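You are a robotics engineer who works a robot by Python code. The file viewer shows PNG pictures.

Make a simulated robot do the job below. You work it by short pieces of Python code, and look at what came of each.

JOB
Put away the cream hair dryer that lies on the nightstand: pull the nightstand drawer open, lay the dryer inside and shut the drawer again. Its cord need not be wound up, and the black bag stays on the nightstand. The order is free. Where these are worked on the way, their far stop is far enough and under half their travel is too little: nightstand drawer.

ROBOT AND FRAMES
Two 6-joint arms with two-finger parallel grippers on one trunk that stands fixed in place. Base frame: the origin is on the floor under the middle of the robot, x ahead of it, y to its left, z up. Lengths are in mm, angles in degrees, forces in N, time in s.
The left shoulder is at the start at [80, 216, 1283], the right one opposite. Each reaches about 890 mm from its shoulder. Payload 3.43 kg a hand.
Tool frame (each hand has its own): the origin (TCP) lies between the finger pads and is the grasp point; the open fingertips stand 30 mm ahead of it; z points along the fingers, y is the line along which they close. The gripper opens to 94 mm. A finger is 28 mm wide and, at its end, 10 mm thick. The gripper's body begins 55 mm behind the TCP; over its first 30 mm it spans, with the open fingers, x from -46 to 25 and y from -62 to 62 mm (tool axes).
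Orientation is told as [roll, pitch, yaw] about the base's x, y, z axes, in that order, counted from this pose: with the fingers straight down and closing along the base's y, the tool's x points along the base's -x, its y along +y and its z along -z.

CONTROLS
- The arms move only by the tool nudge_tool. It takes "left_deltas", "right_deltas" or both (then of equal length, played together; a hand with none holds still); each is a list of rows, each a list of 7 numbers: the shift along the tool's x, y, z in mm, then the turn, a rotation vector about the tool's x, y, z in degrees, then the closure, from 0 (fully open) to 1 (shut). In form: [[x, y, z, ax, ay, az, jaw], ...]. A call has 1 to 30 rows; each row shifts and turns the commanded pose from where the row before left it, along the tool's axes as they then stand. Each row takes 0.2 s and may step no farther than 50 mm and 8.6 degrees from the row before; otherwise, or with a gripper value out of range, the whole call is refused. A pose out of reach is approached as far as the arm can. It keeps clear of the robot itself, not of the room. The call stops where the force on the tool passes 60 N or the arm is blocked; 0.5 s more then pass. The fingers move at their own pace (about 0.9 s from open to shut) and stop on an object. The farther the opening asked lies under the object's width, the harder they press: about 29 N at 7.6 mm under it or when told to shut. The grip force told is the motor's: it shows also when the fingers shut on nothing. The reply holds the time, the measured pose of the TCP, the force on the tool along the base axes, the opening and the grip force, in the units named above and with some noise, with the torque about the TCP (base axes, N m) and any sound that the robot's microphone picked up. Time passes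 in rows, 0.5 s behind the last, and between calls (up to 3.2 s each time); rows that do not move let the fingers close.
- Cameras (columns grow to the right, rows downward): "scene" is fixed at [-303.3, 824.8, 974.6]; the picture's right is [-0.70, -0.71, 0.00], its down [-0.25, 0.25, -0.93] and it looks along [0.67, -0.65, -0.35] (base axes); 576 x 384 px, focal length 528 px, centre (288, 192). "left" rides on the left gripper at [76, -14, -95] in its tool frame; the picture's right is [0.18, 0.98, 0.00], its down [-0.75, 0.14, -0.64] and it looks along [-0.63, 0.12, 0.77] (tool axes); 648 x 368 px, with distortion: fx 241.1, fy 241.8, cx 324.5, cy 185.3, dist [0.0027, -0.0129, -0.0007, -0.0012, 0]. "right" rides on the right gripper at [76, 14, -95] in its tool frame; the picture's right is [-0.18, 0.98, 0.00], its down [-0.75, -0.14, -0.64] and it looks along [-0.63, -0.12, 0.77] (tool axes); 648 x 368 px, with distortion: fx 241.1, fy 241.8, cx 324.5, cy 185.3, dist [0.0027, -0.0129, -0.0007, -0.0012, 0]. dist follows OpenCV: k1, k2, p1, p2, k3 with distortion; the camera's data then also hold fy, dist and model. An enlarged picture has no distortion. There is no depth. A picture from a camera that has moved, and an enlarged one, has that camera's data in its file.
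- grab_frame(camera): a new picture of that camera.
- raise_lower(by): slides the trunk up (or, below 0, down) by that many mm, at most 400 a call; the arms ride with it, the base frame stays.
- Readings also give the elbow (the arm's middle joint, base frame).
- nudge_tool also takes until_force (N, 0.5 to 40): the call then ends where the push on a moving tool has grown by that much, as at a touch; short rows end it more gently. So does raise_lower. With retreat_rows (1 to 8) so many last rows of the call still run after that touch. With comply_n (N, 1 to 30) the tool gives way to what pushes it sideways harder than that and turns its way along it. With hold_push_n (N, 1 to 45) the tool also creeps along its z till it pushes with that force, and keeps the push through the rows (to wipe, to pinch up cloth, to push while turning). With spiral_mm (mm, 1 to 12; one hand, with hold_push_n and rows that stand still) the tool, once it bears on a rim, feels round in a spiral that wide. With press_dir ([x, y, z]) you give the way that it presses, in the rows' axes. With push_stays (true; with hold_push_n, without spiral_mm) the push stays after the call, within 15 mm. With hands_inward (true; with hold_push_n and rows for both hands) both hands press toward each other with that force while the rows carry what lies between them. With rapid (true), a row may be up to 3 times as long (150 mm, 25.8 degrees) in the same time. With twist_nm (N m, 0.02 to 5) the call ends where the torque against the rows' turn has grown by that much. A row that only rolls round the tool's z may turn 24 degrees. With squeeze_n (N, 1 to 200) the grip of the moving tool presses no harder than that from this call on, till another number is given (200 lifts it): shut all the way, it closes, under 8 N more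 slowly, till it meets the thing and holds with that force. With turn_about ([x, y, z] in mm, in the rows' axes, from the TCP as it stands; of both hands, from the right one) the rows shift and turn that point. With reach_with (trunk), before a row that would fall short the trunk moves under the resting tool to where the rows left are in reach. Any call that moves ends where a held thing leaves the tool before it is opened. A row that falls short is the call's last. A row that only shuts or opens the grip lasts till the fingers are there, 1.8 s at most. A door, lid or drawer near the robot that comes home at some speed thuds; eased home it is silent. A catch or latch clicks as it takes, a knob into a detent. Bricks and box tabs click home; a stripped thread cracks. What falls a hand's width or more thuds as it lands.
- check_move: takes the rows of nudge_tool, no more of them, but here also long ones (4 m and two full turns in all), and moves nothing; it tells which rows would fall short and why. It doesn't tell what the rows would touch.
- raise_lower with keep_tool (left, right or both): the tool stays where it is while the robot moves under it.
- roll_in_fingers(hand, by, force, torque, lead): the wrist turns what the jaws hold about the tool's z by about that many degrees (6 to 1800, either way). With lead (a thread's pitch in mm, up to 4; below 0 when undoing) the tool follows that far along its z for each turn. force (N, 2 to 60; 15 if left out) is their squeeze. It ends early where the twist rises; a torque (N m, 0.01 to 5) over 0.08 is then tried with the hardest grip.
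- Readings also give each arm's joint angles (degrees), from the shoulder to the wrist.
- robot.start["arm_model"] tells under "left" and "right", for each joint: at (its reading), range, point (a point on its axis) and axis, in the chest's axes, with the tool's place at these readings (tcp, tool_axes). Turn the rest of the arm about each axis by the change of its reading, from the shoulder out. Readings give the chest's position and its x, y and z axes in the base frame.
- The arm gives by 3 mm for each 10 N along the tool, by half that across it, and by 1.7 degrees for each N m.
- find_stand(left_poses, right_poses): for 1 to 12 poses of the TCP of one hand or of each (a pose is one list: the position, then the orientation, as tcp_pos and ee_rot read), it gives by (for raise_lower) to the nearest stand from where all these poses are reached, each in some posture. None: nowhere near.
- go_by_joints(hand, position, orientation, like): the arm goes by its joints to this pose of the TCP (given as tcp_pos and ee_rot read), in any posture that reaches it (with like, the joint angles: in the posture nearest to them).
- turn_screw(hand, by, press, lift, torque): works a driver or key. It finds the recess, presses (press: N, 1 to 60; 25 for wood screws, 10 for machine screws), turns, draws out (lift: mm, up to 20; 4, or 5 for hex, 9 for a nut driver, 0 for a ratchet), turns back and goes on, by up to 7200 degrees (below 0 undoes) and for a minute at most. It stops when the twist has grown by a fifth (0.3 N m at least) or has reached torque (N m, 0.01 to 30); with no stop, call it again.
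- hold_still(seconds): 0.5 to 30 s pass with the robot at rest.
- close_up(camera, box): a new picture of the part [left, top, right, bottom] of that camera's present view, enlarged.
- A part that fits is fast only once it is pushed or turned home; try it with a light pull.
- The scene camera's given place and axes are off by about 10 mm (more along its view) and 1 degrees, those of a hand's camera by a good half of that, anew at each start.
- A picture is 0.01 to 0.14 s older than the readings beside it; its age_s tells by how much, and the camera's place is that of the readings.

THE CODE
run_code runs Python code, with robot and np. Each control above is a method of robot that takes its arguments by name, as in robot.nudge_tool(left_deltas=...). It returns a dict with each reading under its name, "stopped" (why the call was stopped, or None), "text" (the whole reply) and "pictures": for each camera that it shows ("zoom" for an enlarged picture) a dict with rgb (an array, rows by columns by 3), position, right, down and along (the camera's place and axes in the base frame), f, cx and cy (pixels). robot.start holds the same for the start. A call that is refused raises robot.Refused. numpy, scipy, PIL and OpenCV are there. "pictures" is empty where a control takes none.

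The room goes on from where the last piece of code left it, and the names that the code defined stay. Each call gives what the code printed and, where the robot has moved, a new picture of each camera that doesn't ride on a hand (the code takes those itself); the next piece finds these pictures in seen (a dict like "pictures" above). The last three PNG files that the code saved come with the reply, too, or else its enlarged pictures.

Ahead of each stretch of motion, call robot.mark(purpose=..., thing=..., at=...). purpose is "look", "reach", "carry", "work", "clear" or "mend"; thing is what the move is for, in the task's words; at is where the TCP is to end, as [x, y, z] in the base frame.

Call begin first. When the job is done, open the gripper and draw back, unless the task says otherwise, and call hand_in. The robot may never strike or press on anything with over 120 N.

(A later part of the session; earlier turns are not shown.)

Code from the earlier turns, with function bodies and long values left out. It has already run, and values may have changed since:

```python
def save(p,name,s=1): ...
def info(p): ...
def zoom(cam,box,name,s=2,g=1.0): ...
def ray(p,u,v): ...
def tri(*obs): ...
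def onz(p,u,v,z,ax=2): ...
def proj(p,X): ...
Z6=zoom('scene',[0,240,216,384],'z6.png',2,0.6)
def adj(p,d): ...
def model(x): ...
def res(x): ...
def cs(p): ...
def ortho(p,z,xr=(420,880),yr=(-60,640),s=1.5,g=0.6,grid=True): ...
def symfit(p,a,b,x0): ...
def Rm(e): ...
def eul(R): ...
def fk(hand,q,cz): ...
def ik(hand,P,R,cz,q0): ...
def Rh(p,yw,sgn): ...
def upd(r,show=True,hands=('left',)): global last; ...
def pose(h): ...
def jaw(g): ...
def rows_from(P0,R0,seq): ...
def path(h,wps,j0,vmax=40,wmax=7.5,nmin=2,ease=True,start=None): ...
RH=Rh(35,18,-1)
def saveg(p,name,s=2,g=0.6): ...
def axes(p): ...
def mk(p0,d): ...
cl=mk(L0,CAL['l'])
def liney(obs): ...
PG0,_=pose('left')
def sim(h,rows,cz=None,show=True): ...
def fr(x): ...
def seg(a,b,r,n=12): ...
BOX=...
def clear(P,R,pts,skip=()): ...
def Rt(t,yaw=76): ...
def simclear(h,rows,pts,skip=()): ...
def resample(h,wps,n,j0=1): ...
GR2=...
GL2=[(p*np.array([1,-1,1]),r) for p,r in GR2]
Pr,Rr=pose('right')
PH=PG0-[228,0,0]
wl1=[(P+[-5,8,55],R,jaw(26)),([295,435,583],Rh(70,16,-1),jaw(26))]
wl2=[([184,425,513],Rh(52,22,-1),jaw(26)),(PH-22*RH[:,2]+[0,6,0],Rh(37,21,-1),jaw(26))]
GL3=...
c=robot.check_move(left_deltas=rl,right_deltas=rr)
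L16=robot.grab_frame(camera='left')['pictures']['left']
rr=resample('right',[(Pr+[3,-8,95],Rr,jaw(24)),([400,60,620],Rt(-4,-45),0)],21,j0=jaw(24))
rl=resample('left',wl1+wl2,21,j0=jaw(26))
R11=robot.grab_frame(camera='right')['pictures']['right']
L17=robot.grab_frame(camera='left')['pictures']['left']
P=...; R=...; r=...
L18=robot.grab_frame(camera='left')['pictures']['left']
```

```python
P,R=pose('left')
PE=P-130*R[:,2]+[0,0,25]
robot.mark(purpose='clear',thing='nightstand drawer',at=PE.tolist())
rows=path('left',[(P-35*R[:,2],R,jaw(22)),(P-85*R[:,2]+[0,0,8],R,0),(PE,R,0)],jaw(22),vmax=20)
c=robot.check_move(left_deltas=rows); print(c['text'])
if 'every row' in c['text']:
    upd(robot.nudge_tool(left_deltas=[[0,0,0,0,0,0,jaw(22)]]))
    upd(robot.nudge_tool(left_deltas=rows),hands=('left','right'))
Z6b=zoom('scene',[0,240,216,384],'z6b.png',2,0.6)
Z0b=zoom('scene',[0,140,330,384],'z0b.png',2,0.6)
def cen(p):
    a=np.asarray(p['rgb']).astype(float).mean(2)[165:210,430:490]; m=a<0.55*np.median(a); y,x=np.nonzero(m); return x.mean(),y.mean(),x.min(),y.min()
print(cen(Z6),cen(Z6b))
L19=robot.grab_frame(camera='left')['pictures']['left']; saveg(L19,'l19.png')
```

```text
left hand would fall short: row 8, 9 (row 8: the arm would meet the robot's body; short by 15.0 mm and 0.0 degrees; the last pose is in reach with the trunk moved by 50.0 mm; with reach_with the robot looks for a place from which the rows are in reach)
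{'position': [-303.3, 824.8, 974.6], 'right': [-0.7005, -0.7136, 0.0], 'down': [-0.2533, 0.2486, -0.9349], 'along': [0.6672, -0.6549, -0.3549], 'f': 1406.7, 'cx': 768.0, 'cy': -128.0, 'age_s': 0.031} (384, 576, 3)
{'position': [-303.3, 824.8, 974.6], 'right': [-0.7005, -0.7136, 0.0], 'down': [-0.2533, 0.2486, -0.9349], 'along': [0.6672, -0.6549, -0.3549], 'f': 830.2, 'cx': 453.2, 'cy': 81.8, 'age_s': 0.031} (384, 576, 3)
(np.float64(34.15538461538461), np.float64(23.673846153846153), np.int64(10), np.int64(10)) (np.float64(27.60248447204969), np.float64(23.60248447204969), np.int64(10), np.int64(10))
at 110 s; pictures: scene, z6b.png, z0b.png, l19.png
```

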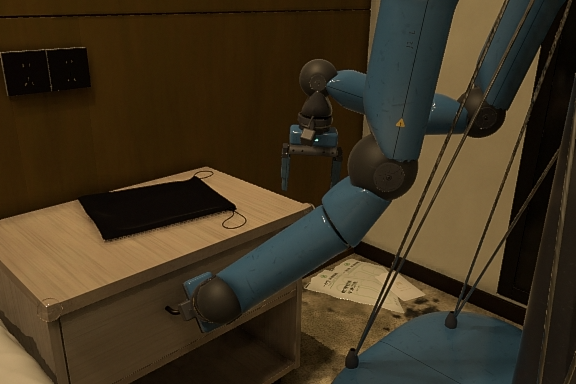

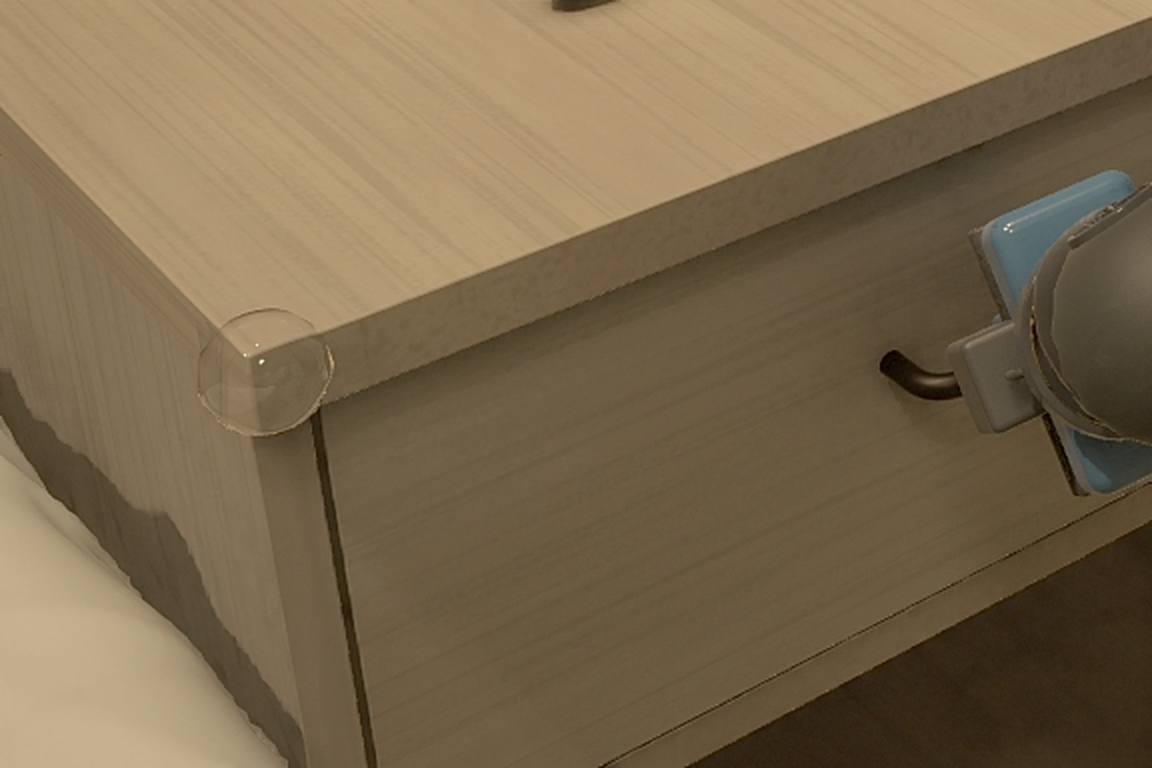

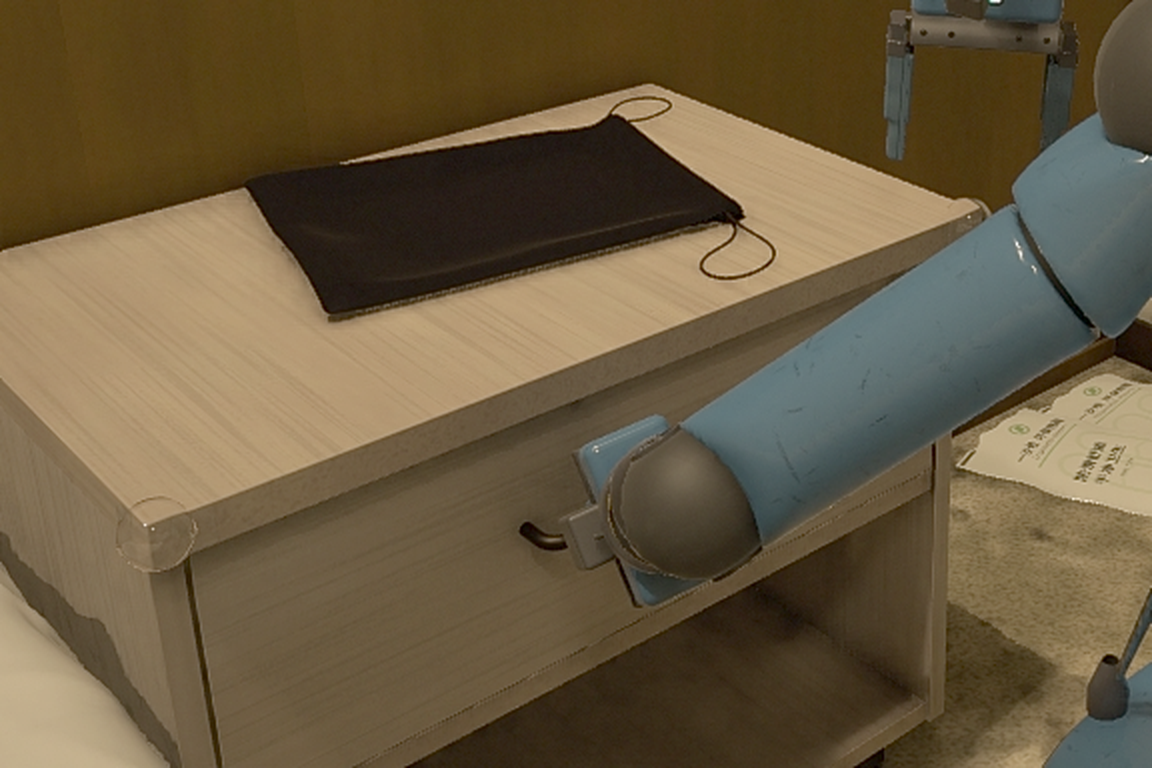

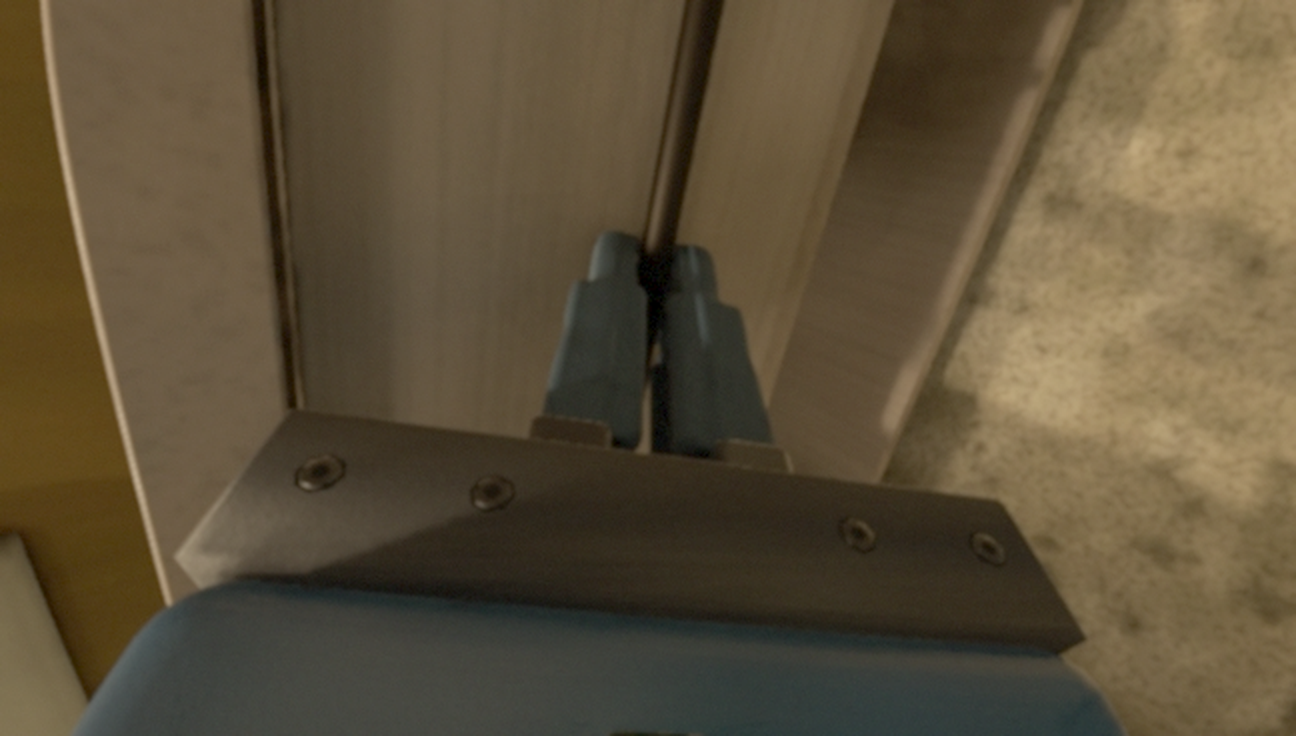

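```python
P,R=pose('left')
PE=P-135*R[:,2]+[0,35,5]
robot.mark(purpose='clear',thing='nightstand drawer',at=PE.tolist())
rows=path('left',[(P-35*R[:,2],R,jaw(22)),(P-85*R[:,2]+[0,14,2],R,0),(PE,R,0)],jaw(22),vmax=20)
c=robot.check_move(left_deltas=rows); print(c['text'])
if 'every row' in c['text']:
    upd(robot.nudge_tool(left_deltas=[[0,0,0,0,0,0,jaw(22)]]))
    upd(robot.nudge_tool(left_deltas=rows),hands=('left','right'))
Z6b=zoom('scene',[0,240,216,384],'z6b.png',2,0.6)
Z0b=zoom('scene',[0,140,330,384],'z0b.png',2,0.6)
print(cen(Z6),cen(Z6b))
L19=robot.grab_frame(camera='left')['pictures']['left']; saveg(L19,'l19.png')
```

```text
every row is in reach
t 110.6 stopped: None
left {'tcp_pos': [422.0, 341.0, 422.6], 'ee_rot': [-56.3, 10.5, 75.1], 'contact_force': [-0.5, -0.2, 0.1], 'mean force': [-0.1, -0.63, 0.43], 'ft_torque': [-0.02, 0.01, -0.02], 'finger_gap': 21.9, 'grip_force': 0.0, 'joint angles': [45.8, -1.1, 0.0, 54.4, 72.4, -54.3, -11.8], 'elbow': [99.6, 236.4, 755.3]}
  > left joints allow a turn about the tool's z of: [160.0, -180.0]
  > chest position: [-0.3, -0.7, 1117.2]
t 113.1 stopped: None
left {'tcp_pos': [317.4, 417.3, 500.7], 'ee_rot': [-56.3, 10.4, 75.2], 'contact_force': [-0.1, 0.2, -0.2], 'ft_torque': [0.0, -0.01, 0.05], 'finger_gap': 93.8, 'grip_force': 0.0, 'joint angles': [73.5, -7.7, 0.0, 78.5, 57.1, -83.7, -6.6], 'elbow': [77.6, 204.6, 753.6]}
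right {'tcp_pos': [401.6, 61.4, 618.3], 'ee_rot': [3.0, -2.7, -44.9], 'contact_force': [-0.2, 0.4, -0.4], 'ft_torque': [0.02, 0.02, 0.0], 'finger_gap': 92.0, 'grip_force': 0.1, 'joint angles': [-41.9, 9.6, 0.0, 97.3, -2.6, -103.9, 86.1], 'elbow': [153.5, -152.2, 765.5]}
  > left joints allow a turn about the tool's z of: [160.0, -170.0]
  > chest position: [-0.3, -0.6, 1117.3]
{'position': [-303.3, 824.8, 974.6], 'right': [-0.7005, -0.7136, 0.0], 'down': [-0.2533, 0.2486, -0.9349], 'along': [0.6672, -0.6549, -0.3549], 'f': 1406.7, 'cx': 768.0, 'cy': -128.0, 'age_s': 0.032} (384, 576, 3)
{'position': [-303.3, 824.8, 974.6], 'right': [-0.7005, -0.7136, 0.0], 'down': [-0.2533, 0.2486, -0.9349], 'along': [0.6672, -0.6549, -0.3549], 'f': 830.2, 'cx': 453.2, 'cy': 81.8, 'age_s': 0.032} (384, 576, 3)
(np.float64(34.15538461538461), np.float64(23.673846153846153), np.int64(10), np.int64(10)) (np.float64(18.79111111111111), np.float64(19.24), np.int64(10), np.int64(0))
at 113 s; pictures: scene, z6b.png, z0b.png, l19.png
```

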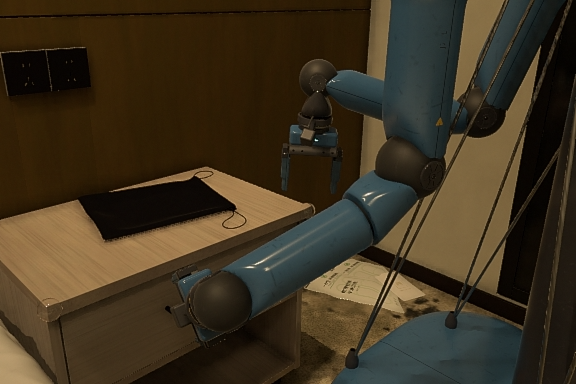

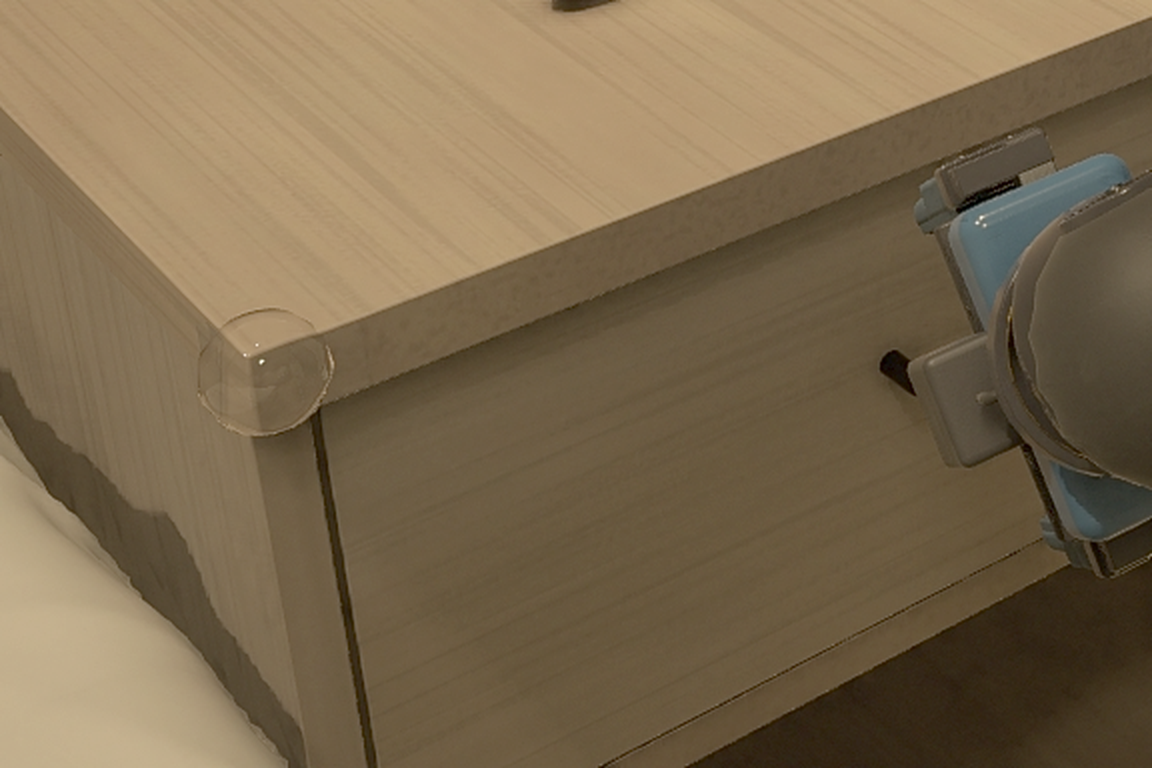

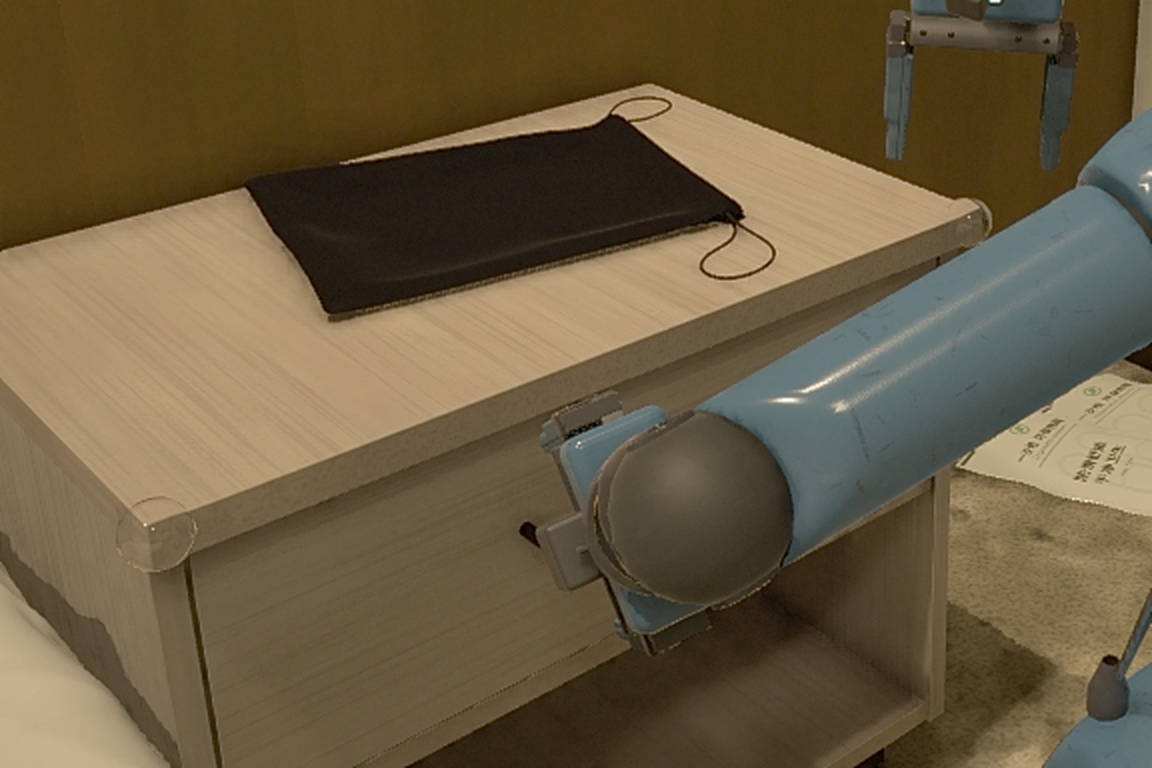

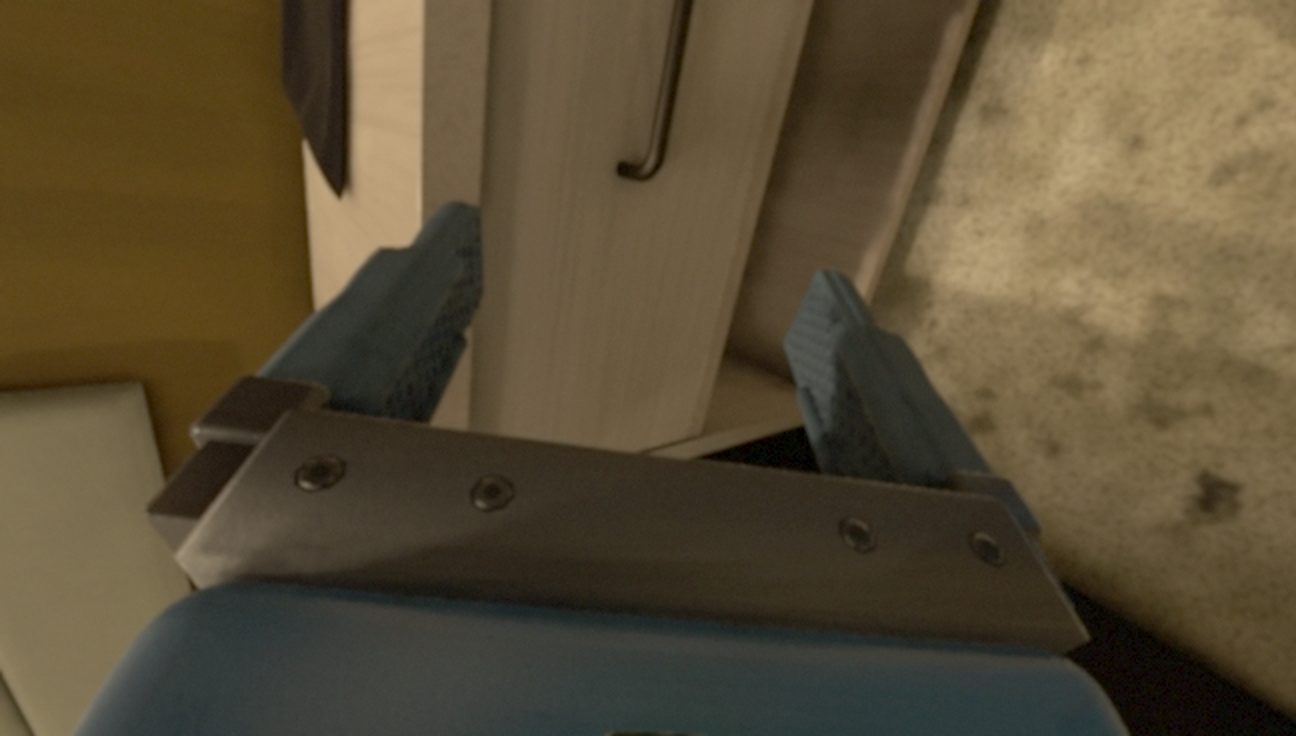

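Request:
hand_in()

```text
Handed in.
```

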